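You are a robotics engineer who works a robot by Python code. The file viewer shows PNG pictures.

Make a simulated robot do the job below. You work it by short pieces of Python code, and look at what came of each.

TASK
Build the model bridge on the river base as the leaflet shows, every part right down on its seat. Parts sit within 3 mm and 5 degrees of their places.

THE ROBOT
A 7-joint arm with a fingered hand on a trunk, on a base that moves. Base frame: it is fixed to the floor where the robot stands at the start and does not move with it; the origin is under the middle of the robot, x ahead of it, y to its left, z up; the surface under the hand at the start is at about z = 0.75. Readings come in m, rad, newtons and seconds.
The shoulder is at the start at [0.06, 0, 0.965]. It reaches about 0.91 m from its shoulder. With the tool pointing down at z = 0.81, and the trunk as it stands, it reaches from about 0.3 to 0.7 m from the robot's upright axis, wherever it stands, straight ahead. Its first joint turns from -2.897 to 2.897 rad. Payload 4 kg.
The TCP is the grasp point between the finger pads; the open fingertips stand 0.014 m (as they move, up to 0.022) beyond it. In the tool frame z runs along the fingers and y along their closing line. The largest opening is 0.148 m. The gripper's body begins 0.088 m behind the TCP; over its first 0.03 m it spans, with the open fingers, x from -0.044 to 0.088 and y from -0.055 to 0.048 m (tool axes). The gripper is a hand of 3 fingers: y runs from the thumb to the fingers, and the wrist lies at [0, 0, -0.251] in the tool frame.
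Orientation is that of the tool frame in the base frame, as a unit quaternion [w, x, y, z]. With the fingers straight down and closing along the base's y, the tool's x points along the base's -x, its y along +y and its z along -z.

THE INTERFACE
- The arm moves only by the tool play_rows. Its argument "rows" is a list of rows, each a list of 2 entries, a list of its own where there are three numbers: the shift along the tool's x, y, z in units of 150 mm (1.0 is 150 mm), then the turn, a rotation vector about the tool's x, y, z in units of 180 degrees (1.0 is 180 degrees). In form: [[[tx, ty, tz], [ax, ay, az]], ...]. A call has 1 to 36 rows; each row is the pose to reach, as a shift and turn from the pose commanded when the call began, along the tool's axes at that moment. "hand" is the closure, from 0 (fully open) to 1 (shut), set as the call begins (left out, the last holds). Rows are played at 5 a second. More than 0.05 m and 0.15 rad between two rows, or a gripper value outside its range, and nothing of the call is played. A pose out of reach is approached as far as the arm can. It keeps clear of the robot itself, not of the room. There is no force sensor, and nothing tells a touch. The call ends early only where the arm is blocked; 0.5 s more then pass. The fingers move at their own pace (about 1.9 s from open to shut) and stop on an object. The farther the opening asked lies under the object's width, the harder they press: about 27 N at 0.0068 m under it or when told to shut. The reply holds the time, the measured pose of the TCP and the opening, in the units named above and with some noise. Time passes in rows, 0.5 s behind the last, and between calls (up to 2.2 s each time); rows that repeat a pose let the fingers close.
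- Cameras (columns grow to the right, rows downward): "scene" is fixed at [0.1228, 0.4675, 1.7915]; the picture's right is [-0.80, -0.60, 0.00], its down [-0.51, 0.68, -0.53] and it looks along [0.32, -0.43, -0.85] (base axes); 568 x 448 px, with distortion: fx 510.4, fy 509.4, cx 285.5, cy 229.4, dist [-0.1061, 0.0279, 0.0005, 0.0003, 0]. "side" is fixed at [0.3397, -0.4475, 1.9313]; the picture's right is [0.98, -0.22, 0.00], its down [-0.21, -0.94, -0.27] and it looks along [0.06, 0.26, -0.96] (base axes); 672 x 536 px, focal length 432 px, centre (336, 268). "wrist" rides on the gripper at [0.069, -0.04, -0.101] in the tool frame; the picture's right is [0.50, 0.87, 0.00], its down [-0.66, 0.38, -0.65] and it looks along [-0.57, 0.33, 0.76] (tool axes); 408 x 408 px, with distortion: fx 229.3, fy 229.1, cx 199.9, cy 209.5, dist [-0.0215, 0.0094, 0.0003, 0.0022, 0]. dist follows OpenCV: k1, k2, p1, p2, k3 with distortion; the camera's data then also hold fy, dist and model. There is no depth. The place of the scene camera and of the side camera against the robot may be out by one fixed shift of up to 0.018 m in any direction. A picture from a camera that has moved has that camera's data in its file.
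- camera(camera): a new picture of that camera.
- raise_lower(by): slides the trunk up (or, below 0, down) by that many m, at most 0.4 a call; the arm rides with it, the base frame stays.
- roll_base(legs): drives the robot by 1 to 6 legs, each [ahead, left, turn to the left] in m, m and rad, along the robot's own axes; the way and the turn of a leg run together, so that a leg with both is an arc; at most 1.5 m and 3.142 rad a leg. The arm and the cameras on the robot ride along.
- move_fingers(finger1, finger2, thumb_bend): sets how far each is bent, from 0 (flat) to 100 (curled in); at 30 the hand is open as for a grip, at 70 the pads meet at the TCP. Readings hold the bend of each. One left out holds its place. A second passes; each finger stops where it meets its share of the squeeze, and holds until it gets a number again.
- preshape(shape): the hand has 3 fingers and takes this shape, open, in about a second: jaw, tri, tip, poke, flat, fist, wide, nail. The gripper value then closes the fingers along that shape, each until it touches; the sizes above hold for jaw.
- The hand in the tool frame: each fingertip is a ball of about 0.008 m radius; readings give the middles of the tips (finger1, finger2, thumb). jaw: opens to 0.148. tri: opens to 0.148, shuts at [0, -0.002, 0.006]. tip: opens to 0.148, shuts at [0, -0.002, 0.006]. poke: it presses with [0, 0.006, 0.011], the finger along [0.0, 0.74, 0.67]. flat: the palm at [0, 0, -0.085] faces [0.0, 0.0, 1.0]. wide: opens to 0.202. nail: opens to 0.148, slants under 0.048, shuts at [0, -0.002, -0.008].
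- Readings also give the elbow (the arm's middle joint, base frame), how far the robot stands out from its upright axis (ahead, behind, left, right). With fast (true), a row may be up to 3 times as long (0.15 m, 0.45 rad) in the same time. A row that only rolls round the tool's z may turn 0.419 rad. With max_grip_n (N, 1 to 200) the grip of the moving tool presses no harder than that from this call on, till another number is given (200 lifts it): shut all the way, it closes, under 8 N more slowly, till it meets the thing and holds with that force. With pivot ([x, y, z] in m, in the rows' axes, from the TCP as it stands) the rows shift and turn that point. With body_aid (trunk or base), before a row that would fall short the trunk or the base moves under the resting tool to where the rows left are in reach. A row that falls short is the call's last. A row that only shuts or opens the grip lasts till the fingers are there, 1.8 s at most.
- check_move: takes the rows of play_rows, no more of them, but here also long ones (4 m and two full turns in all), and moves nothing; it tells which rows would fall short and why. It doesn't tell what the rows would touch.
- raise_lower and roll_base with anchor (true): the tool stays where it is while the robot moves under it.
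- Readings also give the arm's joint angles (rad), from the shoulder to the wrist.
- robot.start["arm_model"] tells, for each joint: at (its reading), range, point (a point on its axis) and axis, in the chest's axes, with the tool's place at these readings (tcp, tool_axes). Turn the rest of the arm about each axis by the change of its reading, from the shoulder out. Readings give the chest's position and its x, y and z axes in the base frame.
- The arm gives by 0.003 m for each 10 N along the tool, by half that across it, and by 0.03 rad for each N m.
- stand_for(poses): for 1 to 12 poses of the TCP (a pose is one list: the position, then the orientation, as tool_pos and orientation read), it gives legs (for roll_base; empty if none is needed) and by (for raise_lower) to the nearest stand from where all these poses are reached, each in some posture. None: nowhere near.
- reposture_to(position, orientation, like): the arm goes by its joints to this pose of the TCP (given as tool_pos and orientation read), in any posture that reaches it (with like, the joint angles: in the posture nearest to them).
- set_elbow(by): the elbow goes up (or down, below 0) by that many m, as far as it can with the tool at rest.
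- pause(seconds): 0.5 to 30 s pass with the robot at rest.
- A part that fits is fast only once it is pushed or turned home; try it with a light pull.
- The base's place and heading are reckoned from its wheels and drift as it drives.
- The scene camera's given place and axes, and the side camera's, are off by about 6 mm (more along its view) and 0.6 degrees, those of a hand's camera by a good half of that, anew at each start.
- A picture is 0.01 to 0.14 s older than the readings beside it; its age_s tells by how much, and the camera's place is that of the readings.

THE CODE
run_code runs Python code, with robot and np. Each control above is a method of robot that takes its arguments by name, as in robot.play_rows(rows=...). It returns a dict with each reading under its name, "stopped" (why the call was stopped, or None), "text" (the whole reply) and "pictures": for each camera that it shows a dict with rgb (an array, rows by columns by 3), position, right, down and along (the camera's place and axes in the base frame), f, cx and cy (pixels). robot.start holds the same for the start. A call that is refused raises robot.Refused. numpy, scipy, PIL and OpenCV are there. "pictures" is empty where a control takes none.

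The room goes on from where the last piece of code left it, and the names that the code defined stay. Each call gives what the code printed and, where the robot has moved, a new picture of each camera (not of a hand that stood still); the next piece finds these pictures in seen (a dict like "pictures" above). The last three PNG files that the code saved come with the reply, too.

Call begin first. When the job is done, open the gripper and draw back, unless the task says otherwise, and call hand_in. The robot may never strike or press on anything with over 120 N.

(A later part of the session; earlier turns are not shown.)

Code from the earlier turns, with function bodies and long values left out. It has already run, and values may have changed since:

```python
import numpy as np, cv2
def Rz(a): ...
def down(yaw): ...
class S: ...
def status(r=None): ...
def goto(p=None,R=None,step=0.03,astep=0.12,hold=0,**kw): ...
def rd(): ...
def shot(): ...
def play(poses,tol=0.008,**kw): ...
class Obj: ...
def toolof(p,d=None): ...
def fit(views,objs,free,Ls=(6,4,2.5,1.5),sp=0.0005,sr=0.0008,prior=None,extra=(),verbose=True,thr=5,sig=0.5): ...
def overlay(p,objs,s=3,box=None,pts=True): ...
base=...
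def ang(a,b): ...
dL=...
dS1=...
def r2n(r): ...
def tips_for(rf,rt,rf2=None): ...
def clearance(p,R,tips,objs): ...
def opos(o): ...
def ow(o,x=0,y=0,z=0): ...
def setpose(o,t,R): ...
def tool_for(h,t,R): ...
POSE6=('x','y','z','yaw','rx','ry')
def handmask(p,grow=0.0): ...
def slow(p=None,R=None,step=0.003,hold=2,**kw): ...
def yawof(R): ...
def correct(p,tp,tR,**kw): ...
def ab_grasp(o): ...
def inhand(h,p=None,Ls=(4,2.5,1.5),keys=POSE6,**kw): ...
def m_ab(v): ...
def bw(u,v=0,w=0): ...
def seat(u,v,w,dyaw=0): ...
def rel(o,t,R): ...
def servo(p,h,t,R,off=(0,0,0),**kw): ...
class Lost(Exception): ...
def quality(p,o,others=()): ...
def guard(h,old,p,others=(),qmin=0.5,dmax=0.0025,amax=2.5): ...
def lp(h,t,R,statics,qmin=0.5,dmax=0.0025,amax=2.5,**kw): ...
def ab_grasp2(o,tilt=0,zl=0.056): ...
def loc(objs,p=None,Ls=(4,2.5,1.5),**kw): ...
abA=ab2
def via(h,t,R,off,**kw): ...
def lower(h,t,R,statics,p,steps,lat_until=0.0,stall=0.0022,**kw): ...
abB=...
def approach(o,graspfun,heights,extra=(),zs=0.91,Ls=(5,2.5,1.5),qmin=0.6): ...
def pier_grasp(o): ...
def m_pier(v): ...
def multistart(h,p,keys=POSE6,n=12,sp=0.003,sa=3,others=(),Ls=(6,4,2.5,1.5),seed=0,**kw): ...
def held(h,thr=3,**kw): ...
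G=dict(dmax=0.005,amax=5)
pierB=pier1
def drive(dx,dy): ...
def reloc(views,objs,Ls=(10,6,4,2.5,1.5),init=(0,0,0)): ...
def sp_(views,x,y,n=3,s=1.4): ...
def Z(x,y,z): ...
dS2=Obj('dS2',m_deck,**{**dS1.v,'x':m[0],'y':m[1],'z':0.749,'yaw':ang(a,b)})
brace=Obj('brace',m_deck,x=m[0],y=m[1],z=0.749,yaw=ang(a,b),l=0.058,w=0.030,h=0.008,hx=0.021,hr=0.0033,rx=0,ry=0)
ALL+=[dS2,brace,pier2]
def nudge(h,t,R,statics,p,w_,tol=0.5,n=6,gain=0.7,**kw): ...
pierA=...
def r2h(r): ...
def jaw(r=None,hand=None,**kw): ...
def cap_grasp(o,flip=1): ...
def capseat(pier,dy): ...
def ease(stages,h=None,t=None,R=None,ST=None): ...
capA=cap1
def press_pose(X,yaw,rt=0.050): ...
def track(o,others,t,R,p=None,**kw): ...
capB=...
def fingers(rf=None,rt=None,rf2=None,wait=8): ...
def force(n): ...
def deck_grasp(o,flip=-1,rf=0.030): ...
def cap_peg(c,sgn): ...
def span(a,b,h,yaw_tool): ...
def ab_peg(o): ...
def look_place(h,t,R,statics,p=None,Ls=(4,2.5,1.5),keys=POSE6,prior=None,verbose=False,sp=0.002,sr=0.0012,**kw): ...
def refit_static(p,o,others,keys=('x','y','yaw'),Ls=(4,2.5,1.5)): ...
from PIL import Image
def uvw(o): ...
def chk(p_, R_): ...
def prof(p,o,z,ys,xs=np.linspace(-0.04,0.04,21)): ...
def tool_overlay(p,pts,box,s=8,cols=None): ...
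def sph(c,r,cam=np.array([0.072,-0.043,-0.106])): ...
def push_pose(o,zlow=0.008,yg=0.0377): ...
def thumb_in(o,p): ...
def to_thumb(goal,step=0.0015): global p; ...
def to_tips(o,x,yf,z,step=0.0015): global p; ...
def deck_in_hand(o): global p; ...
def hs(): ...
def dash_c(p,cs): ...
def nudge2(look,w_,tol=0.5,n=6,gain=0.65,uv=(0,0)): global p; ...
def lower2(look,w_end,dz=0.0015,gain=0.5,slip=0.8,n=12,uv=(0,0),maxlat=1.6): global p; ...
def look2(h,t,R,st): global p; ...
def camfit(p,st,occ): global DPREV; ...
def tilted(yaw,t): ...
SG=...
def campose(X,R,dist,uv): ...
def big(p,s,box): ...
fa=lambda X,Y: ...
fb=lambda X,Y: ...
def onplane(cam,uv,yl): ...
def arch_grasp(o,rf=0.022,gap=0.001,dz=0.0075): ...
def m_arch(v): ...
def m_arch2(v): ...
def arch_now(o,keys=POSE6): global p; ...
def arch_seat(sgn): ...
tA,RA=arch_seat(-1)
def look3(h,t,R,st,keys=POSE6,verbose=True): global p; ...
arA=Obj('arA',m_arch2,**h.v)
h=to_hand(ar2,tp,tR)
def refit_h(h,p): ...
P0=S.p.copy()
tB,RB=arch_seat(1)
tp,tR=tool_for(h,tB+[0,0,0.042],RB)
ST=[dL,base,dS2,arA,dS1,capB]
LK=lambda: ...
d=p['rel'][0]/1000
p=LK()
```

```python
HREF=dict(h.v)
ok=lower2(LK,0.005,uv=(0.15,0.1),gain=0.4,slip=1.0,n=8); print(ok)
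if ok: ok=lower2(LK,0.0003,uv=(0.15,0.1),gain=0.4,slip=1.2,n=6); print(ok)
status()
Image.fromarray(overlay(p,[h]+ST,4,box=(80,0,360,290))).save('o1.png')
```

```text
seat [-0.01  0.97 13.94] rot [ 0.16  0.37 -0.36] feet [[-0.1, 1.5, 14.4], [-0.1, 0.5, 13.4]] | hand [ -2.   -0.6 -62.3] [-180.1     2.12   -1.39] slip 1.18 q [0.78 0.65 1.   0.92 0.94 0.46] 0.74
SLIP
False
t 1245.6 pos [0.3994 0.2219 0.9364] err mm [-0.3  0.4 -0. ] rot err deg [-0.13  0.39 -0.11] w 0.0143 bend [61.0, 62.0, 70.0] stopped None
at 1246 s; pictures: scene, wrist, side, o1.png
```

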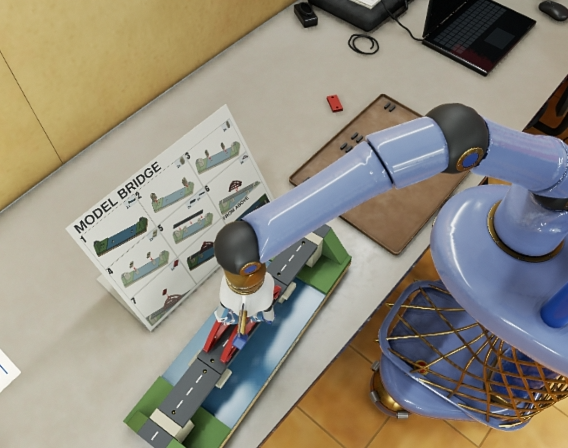

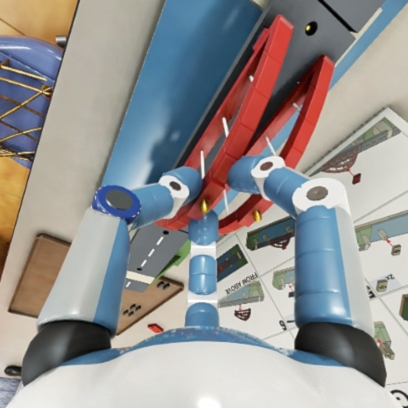

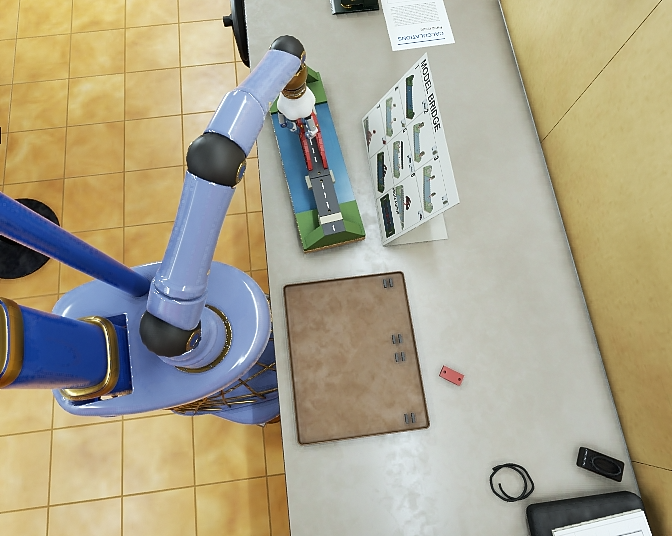

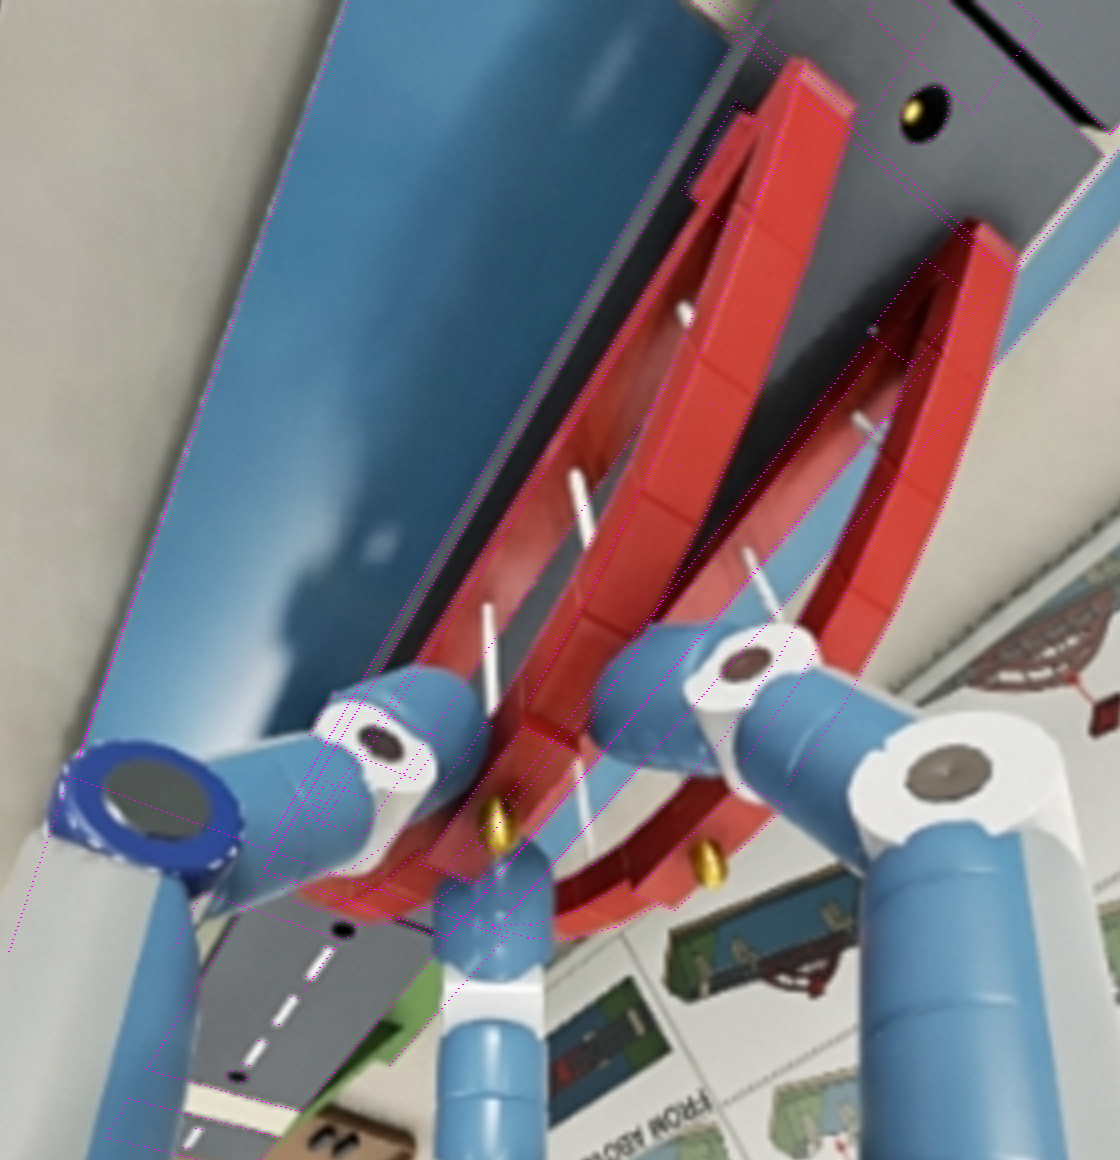

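```python
h.v.update(x=-0.0022,y=-0.00005,z=-0.0635,yaw=-179.72,rx=2.14,ry=-1.88)
def white_c(p,cs):
    g=p['rgb'][:,:,2].astype(float); out=[]
    for (u,v,ru,rv) in cs:
        w=g[v-rv:v+rv+1,u-ru:u+ru+1]; m=np.clip(w-(0.5*np.median(w)+0.5*w.max()),0,None); yy,xx=np.mgrid[v-rv:v+rv+1,u-ru:u+ru+1]
        out.append([(m*xx).sum()/m.sum(),(m*yy).sum()/m.sum()])
    return np.array(out)
dash_c0=dash_c; dash_c=white_c
CS=[(251,78,5,6),(224,119,4,5),(202,153,4,5)]
D0=dash_c(p,CS); print(D0)
LK=lambda: look2(h,tB,RB,ST)
p=LK()
print(nudge2(LK,0.013,tol=0.4,gain=0.55,uv=(0.1,0)))
ok=lower2(LK,0.005,uv=(0.1,0),gain=0.4,slip=1.3,n=8); print(ok)
Image.fromarray(overlay(p,[h]+ST,9,box=(220,0,360,100))).save('o1.png')
```

```text
[[251.1162  78.    ]
 [224.1148 121.2697]
 [201.5738 155.14  ]]
part-seat [ 0.12  0.37 12.78] rot [ 0.19 -0.11  0.01] | slip px 0.02 | d [-0.5 -0.3  0. ] q [0.79 0.66 1.   0.92 0.97 0.5 ]
True
part-seat [-0.2  -0.16 11.93] rot [ 0.31 -0.12  0.05] | slip px 0.09 | d [ 0.  -1.   0.1] q [0.81 0.64 1.   0.93 0.89 0.54]
part-seat [ 0.25 -0.32 10.9 ] rot [ 0.23 -0.09  0.02] | slip px 0.07 | d [ 0.6 -1.9  0.2] q [0.82 0.66 1.   0.9  0.91 0.52]
part-seat [-0.47 -0.3   8.66] rot [ 0.26 -0.14  0.04] | slip px 0.41 | d [-0.8 -1.5 -0.3] q [0.76 0.64 1.   0.93 0.94 0.56]
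part-seat [-0.26 -0.38  7.  ] rot [ 0.26 -0.07  0.02] | slip px 0.14 | d [-0.2 -1.   0.4] q [0.81 0.66 0.93 0.91 0.94 0.54]
part-seat [ 0.26 -0.5   5.73] rot [ 0.29 -0.09  0.04] | slip px 0.09 | d [-0.8 -1.5  0.1] q [0.81 0.65 0.96 0.92 0.97 0.56]
part-seat [-0.05  0.25  5.16] rot [ 0.21 -0.   -0.  ] | slip px 0.08 | d [-1.2 -1.6 -0.5] q [0.8  0.68 0.96 0.93 0.97 0.5 ]
True
at 1251 s; pictures: scene, wrist, side, o1.png
```

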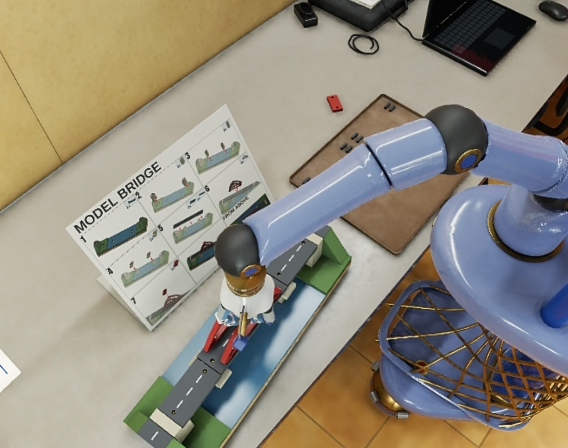

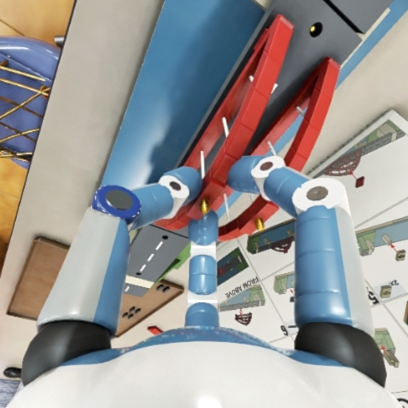

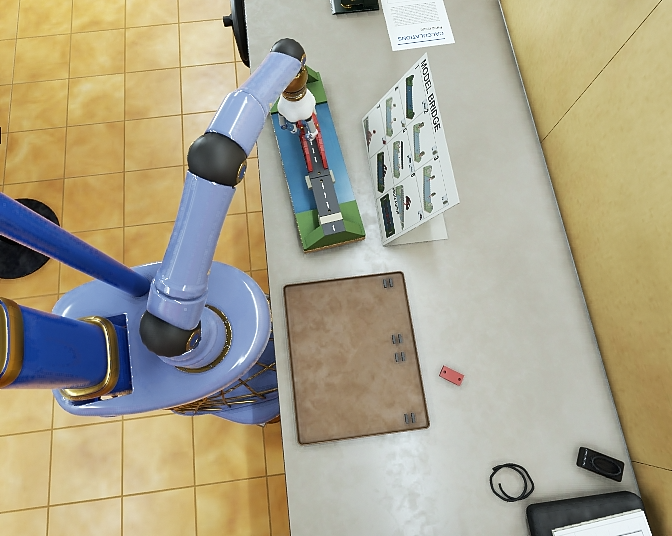

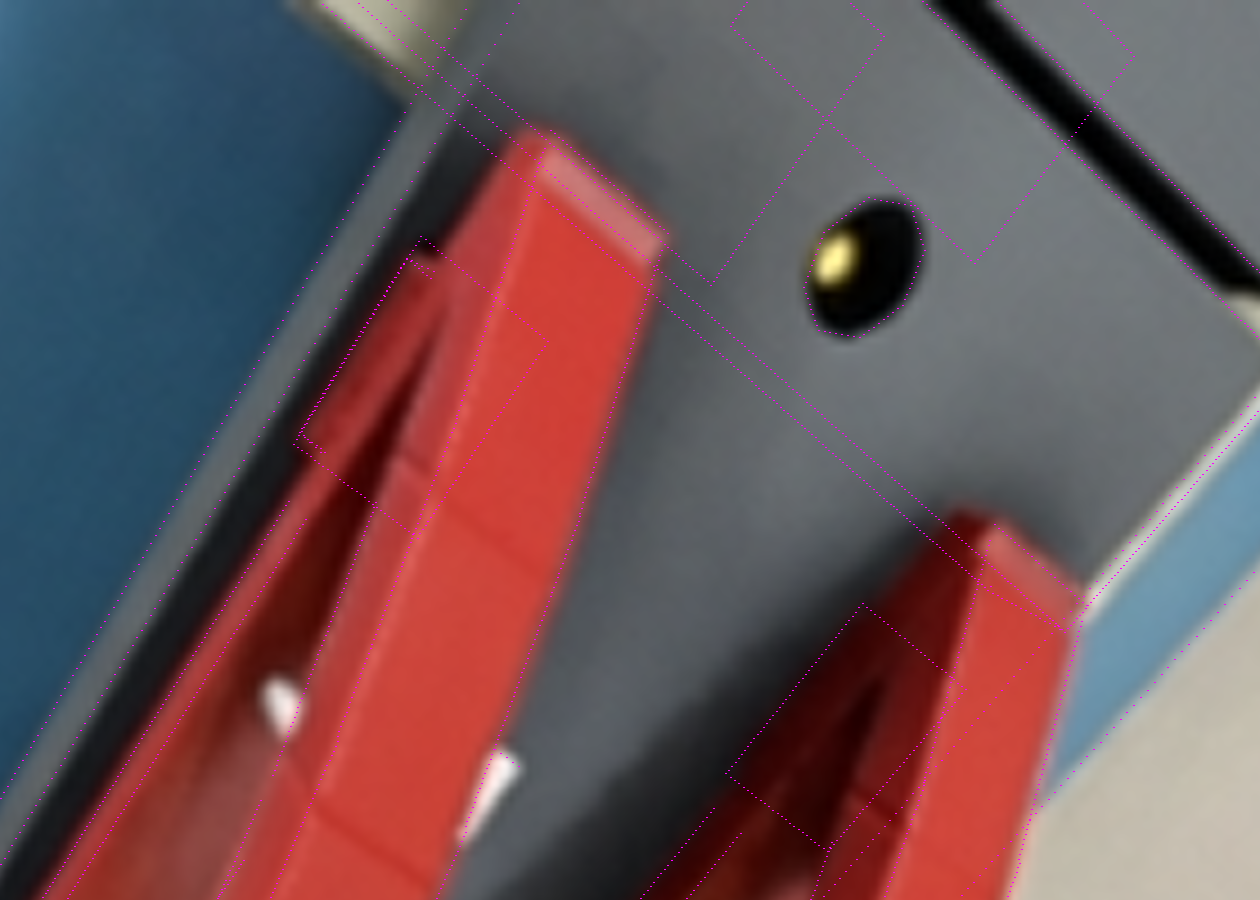

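```python
ok=lower2(LK,0.0003,uv=(0.25,0.0),gain=0.4,slip=1.3,n=6); print(ok); status()
a=overlay(p,[h]+ST,3,box=(80,0,360,290))
if ok:
    force(2); robot.pause(seconds=1.5); rd()
    fingers(None,0.024)
    fingers(0.034,0.024); robot.pause(seconds=1.0); rd(); print((np.array(S.last['fingertips'])*1000).round(1))
    arB=Obj('arB',m_arch2,**h.v); setpose(arB,tB,RB); arB.v['feet']=0
    p=camfit(shot(),ST,[arB]); fit([p],[arB]+ST,[(arB,k) for k in POSE6],Ls=(4,2.5,1.5),thr=3,sp=0.002,d0=p['d']); print(rel(arB,tB,RB))
    print(clearance(*toolof(p,p['d']),np.array(S.last['fingertips']),[arA,arB]))
    Image.fromarray(np.hstack([a,overlay(p,[arB]+ST,3,box=(80,0,360,290))])).save('o1.png')
else: Image.fromarray(a).save('o1.png')
```

```text
part-seat [ 0.57 -0.24  3.68] rot [ 0.26 -0.04 -0.  ] | slip px 0.09 | d [-0.5 -0.4  0.3] q [0.76 0.64 1.   0.94 0.92 0.46]
part-seat [0.59 0.14 3.15] rot [ 0.23 -0.08  0.04] | slip px 0.08 | d [-0.5 -2.6  0.7] q [0.82 0.66 0.96 0.92 0.95 0.5 ]
part-seat [-0.24  0.26  0.64] rot [ 0.21 -0.11  0.05] | slip px 0.1 | d [-0.8 -1.3 -0.4] q [0.91 0.71 0.98 0.85 0.97 0.5 ]
True
t 1253.5 pos [0.3985 0.2229 0.9245] err mm [-0.7  1.2  0.8] rot err deg [-0.13  0.39 -0.11] w 0.0142 bend [61.0, 62.0, 70.0] stopped None
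fingers r mm [24.9 23.4 24. ] z [4.6 6.5 6.5] bend [62.0, 62.0, 63.0] waited 8
fingers r mm [35.2 35.6 24.5] z [5.9 5.6 6.7] bend [55.0, 55.0, 62.0] waited 8
[[ 30.5  17.5   5.9]
 [-30.8  17.8   5.6]
 [ -0.1 -24.5   6.7]]
edges 1007 rms 0.287 | arB.x=399.50(0.11) arB.y=220.36(0.16) arB.z=860.74(0.27) arB.yaw=91.64(0.09) arB.rx=-0.25(0.10) arB.ry=0.01(0.21)
(array([-0.2215,  0.625 ,  1.1826]), array([-0.2482,  0.005 , -0.0679]))
{'arA': np.float64(11.2), 'arB': np.float64(3.2)}
at 1268 s; pictures: scene, wrist, side, o1.png
```

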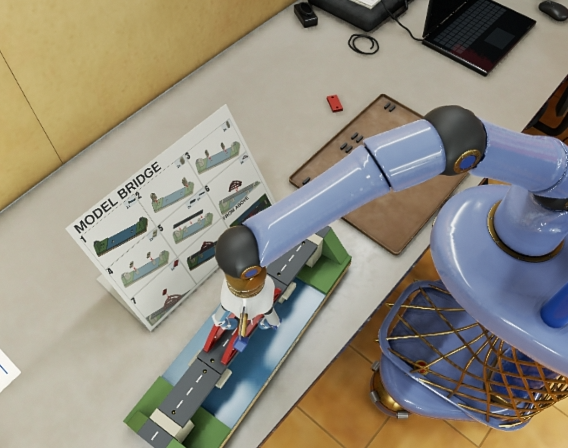

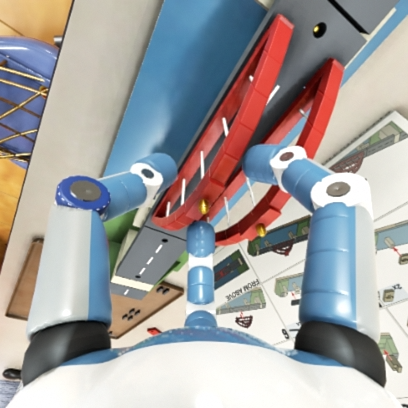

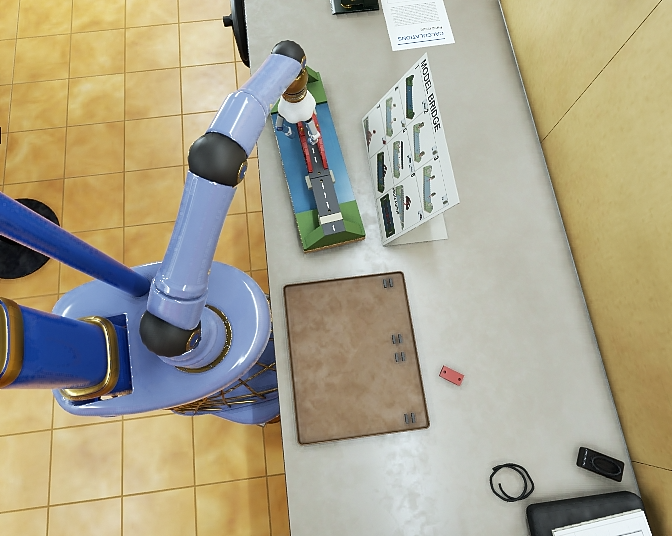

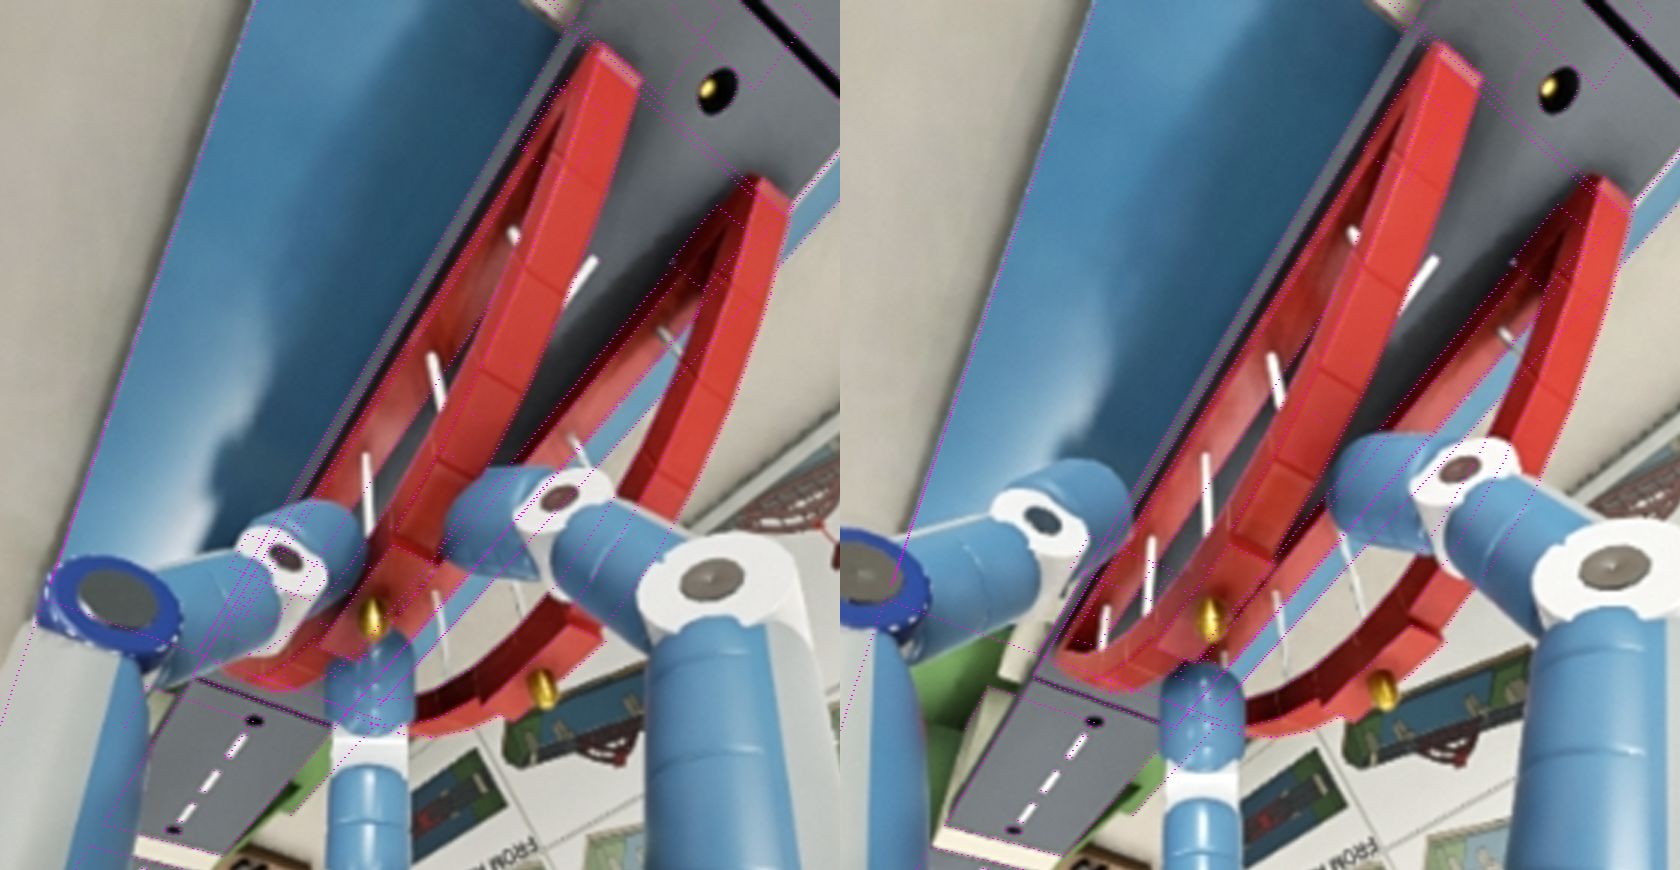

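```python
force(8)
slow(S.p+[0.002,0,0.004],step=0.001)
slow(S.p+[0,0,0.022],step=0.002)
goto(S.p+[0,0,0.03],S.R,step=0.006,hold=1)
fingers(0.075,0.075)
if arB not in ALL: ALL.append(arB)
VV=[]
goto(np.array([0.42,0.215,0.975]),down(-118),step=0.008,astep=0.08,hold=3); VV.append(shot())
goto(np.array([0.40,0.215,0.975]),down(-50),step=0.008,astep=0.08,hold=3); VV.append(shot())
Rv=tilted(-28.3,20*SG); pp=np.array([0.30,0.221,0.935]); print(clearance(pp,Rv,tips_for(0.075,0.075),[arB,dL]))
goto(np.array([0.30,0.221,0.975]),down(-35),step=0.010,astep=0.08,hold=0)
goto(pp,Rv,step=0.008,astep=0.08,hold=3); VV.append(shot())
BR=[base,abA,abB,pierA,pierB,capA,capB,dS1,dL,dS2,arA,arB]
fit(VV,BR,[(o,k) for o in (arA,arB) for k in POSE6],Ls=(4,2.5,1.5),thr=3,sp=0.0015); print(rel(arA,tA,RA),rel(arB,tB,RB))
pegA,pegB=ow(arA,0,0,arA.v['H']),ow(arB,0,0,arB.v['H']); print(pegA,pegB,np.linalg.norm(pegA-pegB),ang(pegB,pegA))
Image.fromarray(big(VV[2],6,(70,130,330,290))).save('o1.png')
Image.fromarray(np.hstack([overlay(q,[arA,arB,dL],3,box=(60,0,340,300)) for q in VV[:2]])).save('o2.png')
```

```text
fingers r mm [76.4 77.9 76.3] z [5.6 6.2 6.2] bend [33.0, 33.0, 33.0] waited 6
{'arB': np.float64(21.9), 'dL': np.float64(89.1)}
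edges 2782 rms 0.246 | arA.x=442.03(0.09) arA.y=222.04(0.11) arA.z=859.68(0.11) arA.yaw=91.51(0.06) arA.rx=-0.18(0.08) arA.ry=-0.08(0.10) arB.x=399.96(0.07) arB.y=220.08(0.12) arB.z=859.86(0.09) arB.yaw=91.65(0.05) arB.rx=-0.14(0.07) arB.ry=-0.04(0.10)
(array([0.1973, 0.0681, 0.0881]), array([-0.179 , -0.0822, -0.1956])) (array([-0.5154,  0.1791,  0.3095]), array([-0.1436, -0.0449, -0.0499]))
[0.4418 0.2219 0.9251] [0.3998 0.22   0.9252] 0.042076656117370645 2.6158870067419344
at 1288 s; pictures: scene, wrist, side, o1.png, o2.png
```

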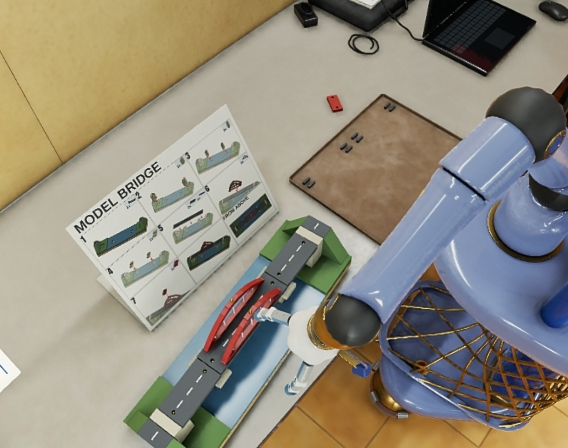

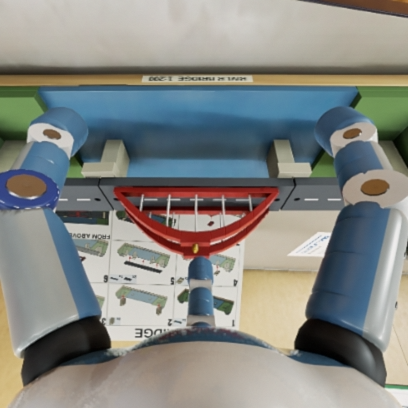

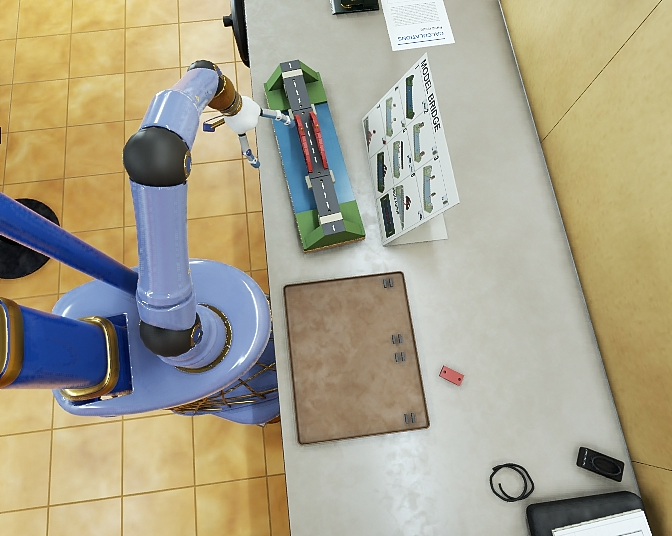

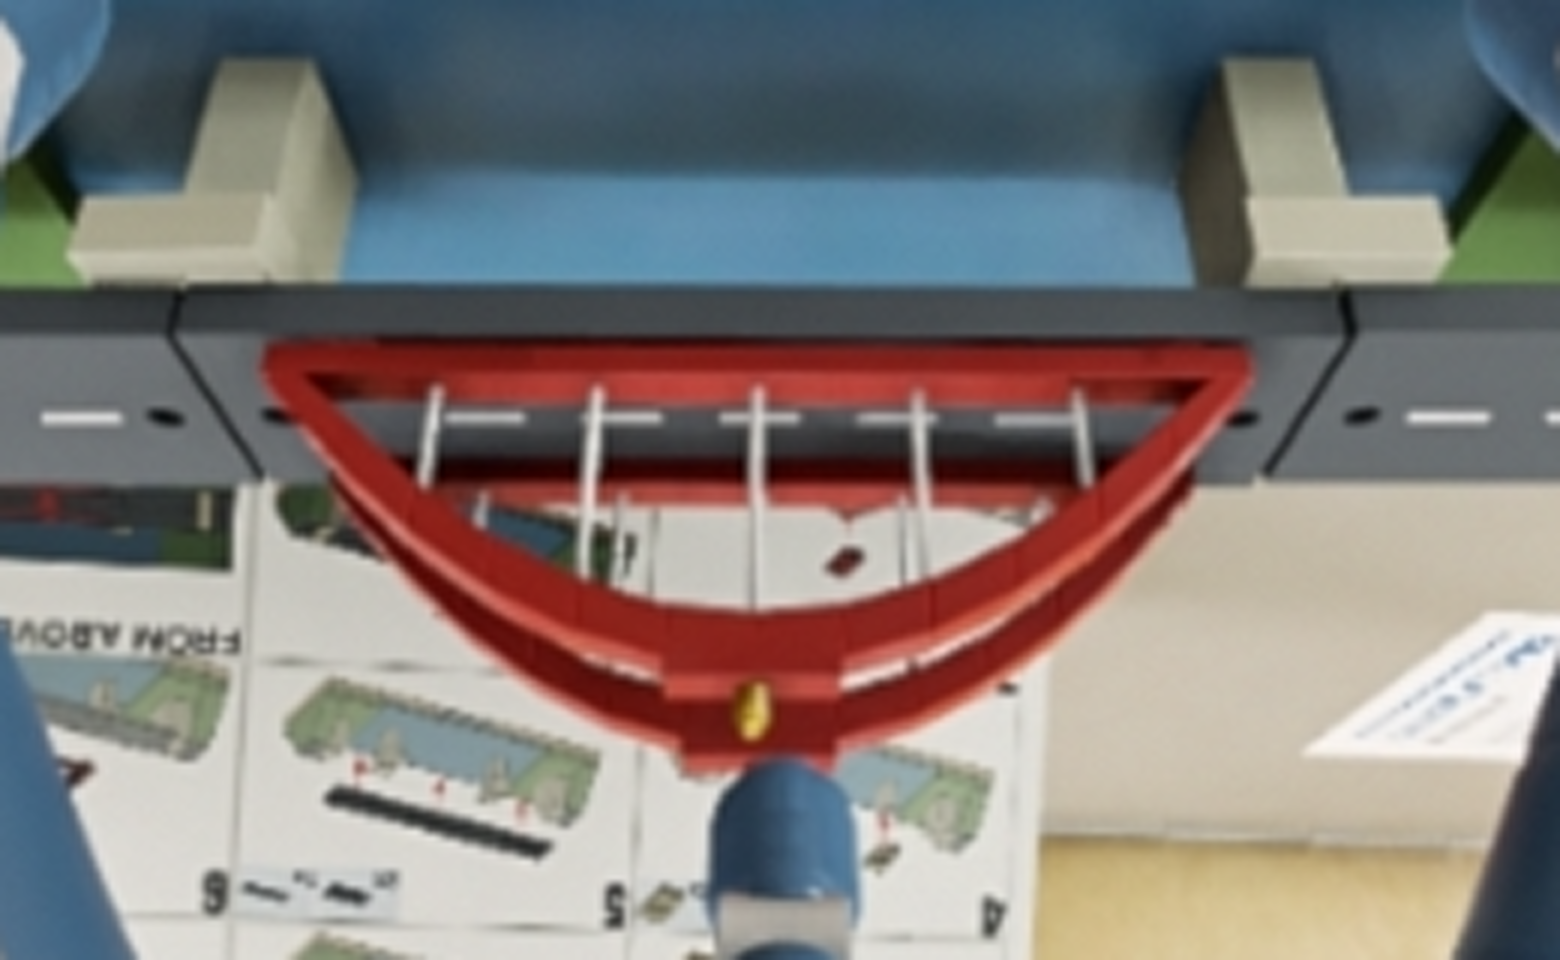

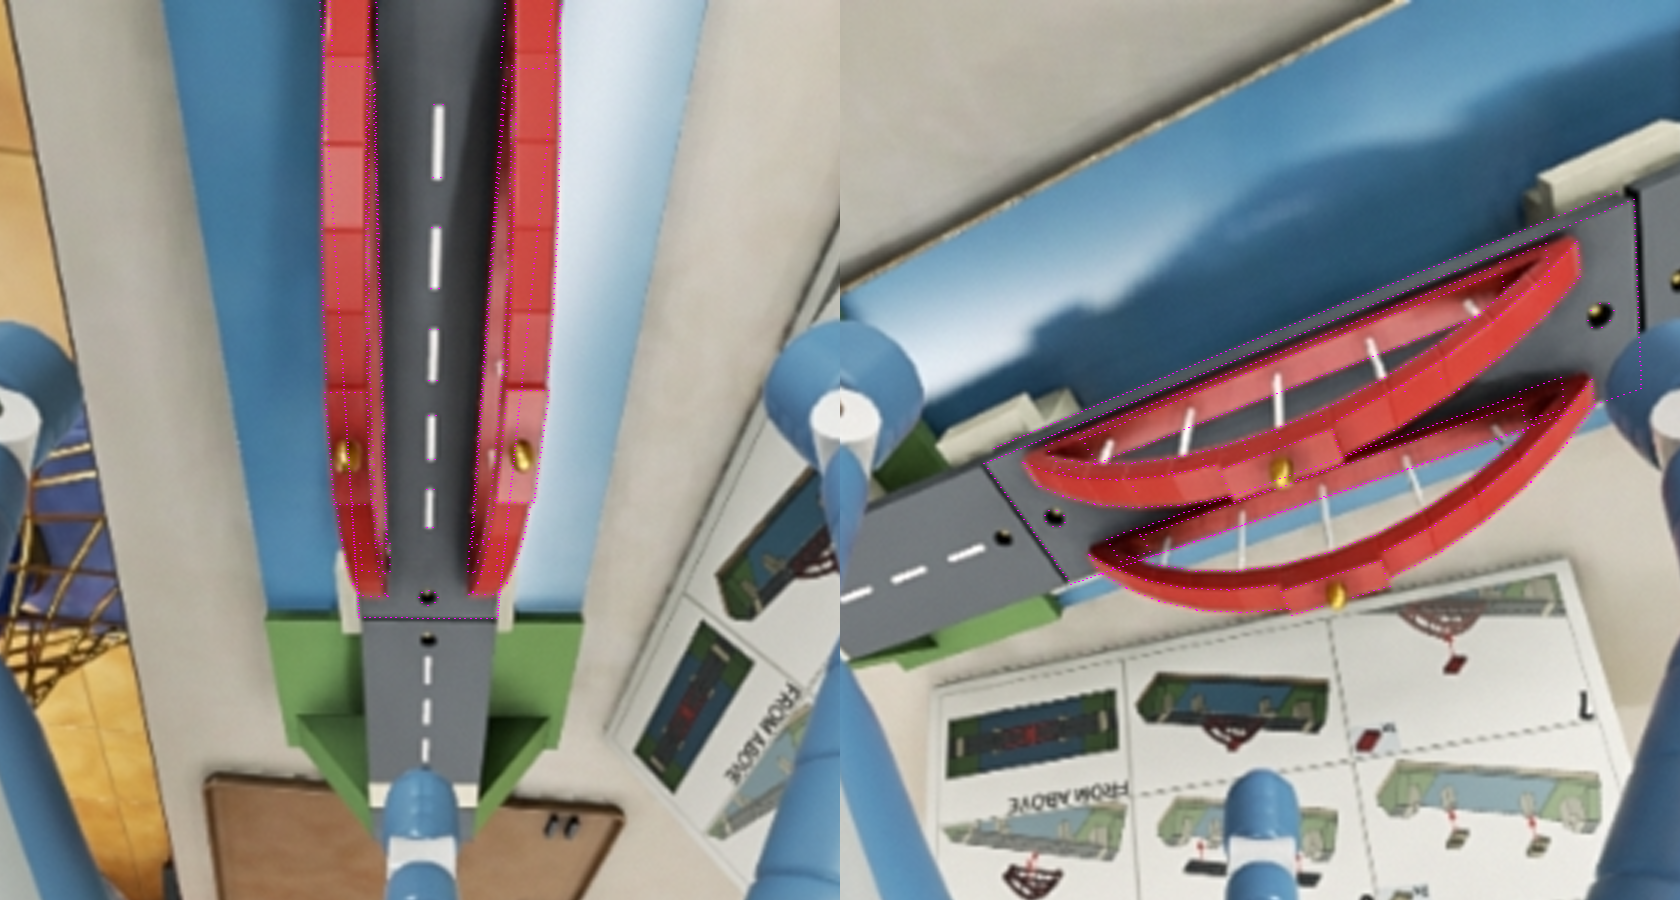

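```python
print(brace.v)
goto(np.array([0.30,0.20,0.985]),down(-35),step=0.010,astep=0.08,hold=0)
goto(np.array([0.36,-0.05,0.985]),down(-35),step=0.02,hold=0)
goto(np.array([0.50,-0.35,0.95]),down(-39),step=0.02,hold=0)
X=opos(brace)
for z in (0.82,0.765): print(chk(np.r_[X[:2]+[0.005,0.005],z],down(-39)))
goto(np.array([0.57,-0.46,0.80]),down(-25),step=0.012,hold=3); Ba=shot()
Image.fromarray(overlay(Ba,[brace],3)).save('o1.png')
```

```text
{'x': np.float64(0.652318242723747), 'y': np.float64(-0.4768026262881714), 'z': np.float64(0.7494692984291538), 'yaw': np.float64(-38.97237338945496), 'l': 0.05805278886986205, 'w': 0.02987674996940711, 'h': 0.008, 'hx': 0.021047616184891177, 'hr': 0.0035300780337497117, 'rx': np.float64(0.0), 'ry': np.float64(0.0)}
every row is in reach
fingertips at the last pose, as now bent (base frame): [[0.628, -0.401, 0.815], [0.731, -0.485, 0.815], [0.607, -0.531, 0.814]]
every row is in reach
fingertips at the last pose, as now bent (base frame): [[0.628, -0.401, 0.76], [0.731, -0.485, 0.76], [0.607, -0.531, 0.759]]
at 1301 s; pictures: scene, wrist, side, o1.png
```

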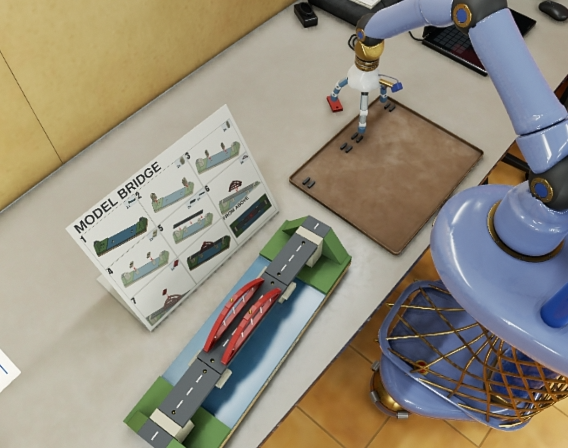

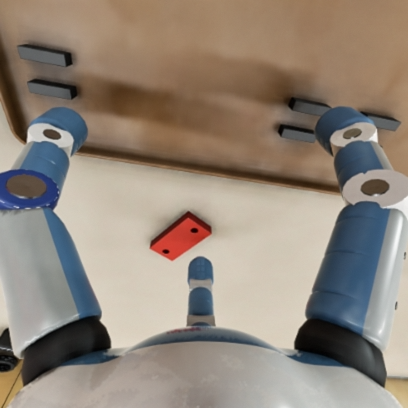

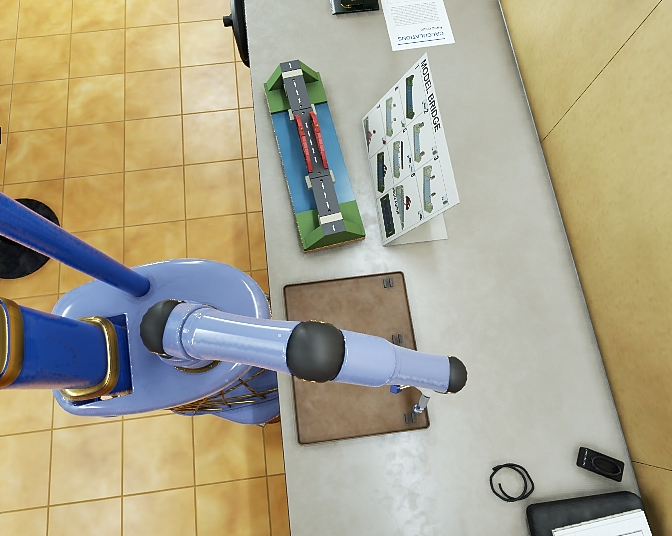

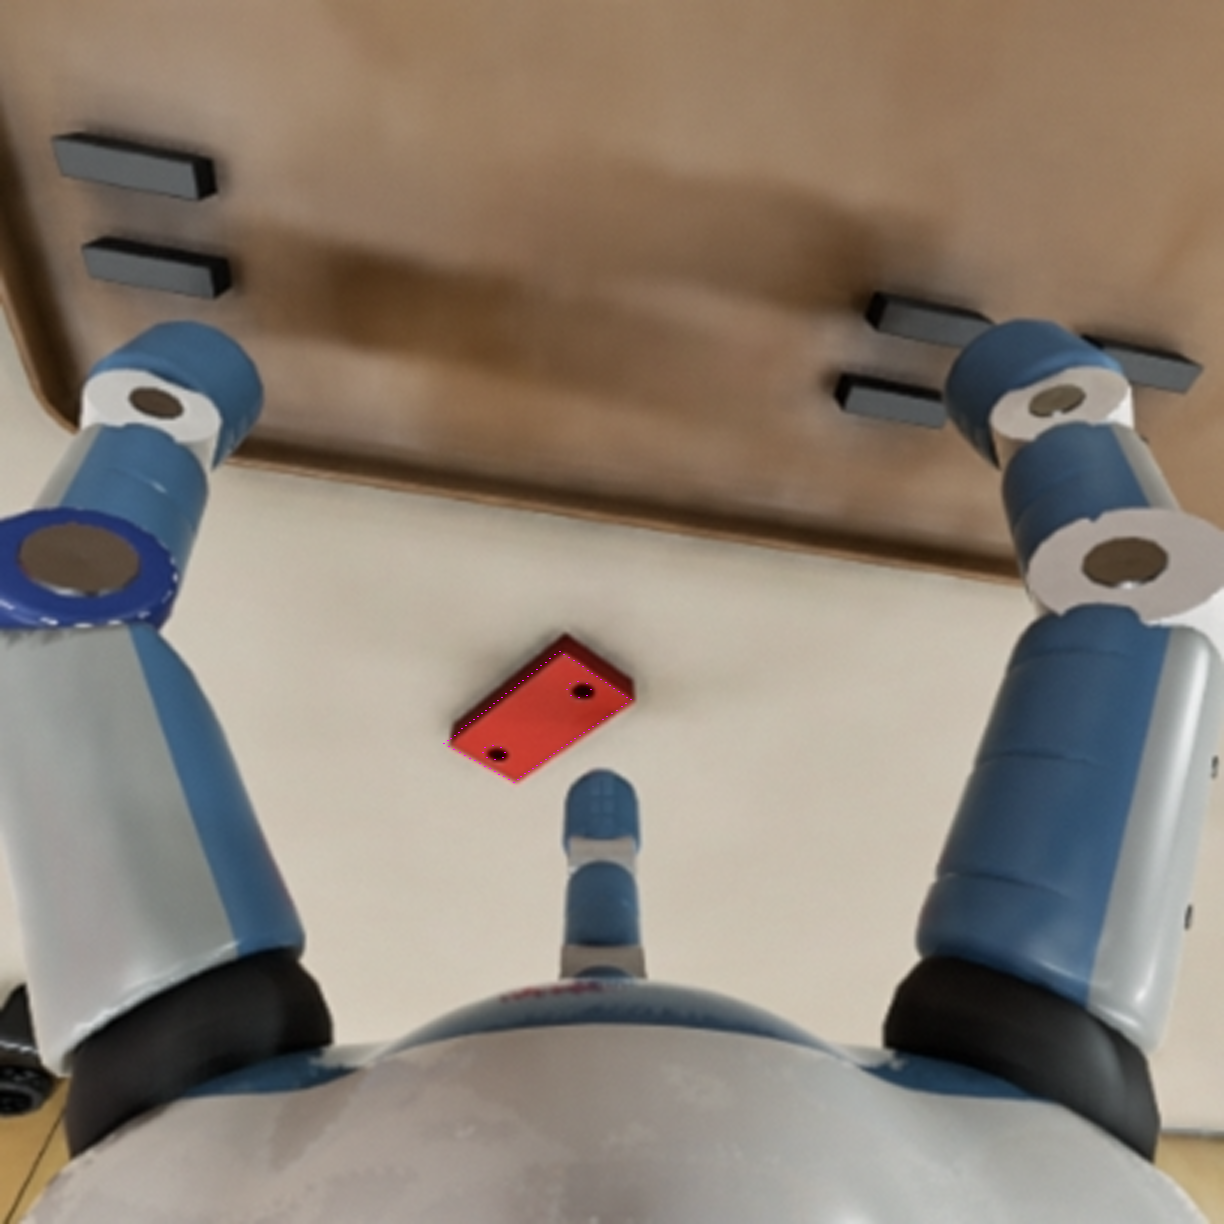

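```python
goto(np.array([0.63,-0.47,0.83]),down(-39),step=0.008,hold=3); Bb=shot()
brace.v['bottom']=1
fit([Ba,Bb],[brace],[(brace,k) for k in ('x','y','z','yaw','h','l','w','hx','hr')],Ls=(4,2.5,1.5),thr=3,sp=0.001)
force(20)
r=robot.preshape(shape='nail'); S.last=r; rd(); print(S.last['shape'],(np.array(S.last['fingertips'])*1000).round(1).tolist(),S.last['width'])
ims=[]
for hv in (0.6,0.68,0.73,0.80,0.86):
    goto(hold=2,hand=hv); robot.pause(seconds=1.0); rd(); print(hv,(np.array(S.last['fingertips'])*1000).round(1).tolist(),S.last['width'],S.last['bend'])
    if hv in (0.68,0.73,0.80,0.86): ims.append(big(shot(),4,(90,110,310,300)))
Image.fromarray(np.vstack([np.hstack(ims[:2]),np.hstack(ims[2:])])).save('o1.png')
```

```text
edges 170 rms 0.117 | brace.x=655.85(2.83) brace.y=-475.13(0.75) brace.z=745.63(3.52) brace.yaw=-39.04(0.17) brace.h=9.25(0.30) brace.l=59.24(1.18) brace.w=30.46(0.61) brace.hx=21.50(0.45) brace.hr=3.44(0.13)
nail [[71.5, 41.8, 6.5], [-70.6, 40.9, 5.9], [0.3, -82.1, 6.1]] 0.1476
0.6 [[31.2, 19.0, -1.1], [-32.3, 17.7, -0.8], [0.4, -36.0, -2.1]] 0.0594 [56.0, 56.0, 45.0]
0.68 [[26.4, 16.1, -8.9], [-26.7, 15.6, -7.9], [0.5, -32.3, -7.5]] 0.0487 [61.0, 61.0, 49.0]
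0.73 [[24.6, 13.9, -8.6], [-23.5, 14.6, -8.5], [0.3, -28.4, -7.0]] 0.0386 [63.0, 64.0, 52.0]
0.8 [[19.9, 11.5, -7.9], [-19.4, 11.1, -8.7], [0.4, -22.3, -7.7]] 0.0295 [67.0, 67.0, 55.0]
0.86 [[16.3, 9.5, -7.3], [-15.7, 9.4, -7.6], [-0.4, -18.0, -8.0]] 0.0201 [70.0, 70.0, 58.0]
at 1321 s; pictures: scene, wrist, side, o1.png
```

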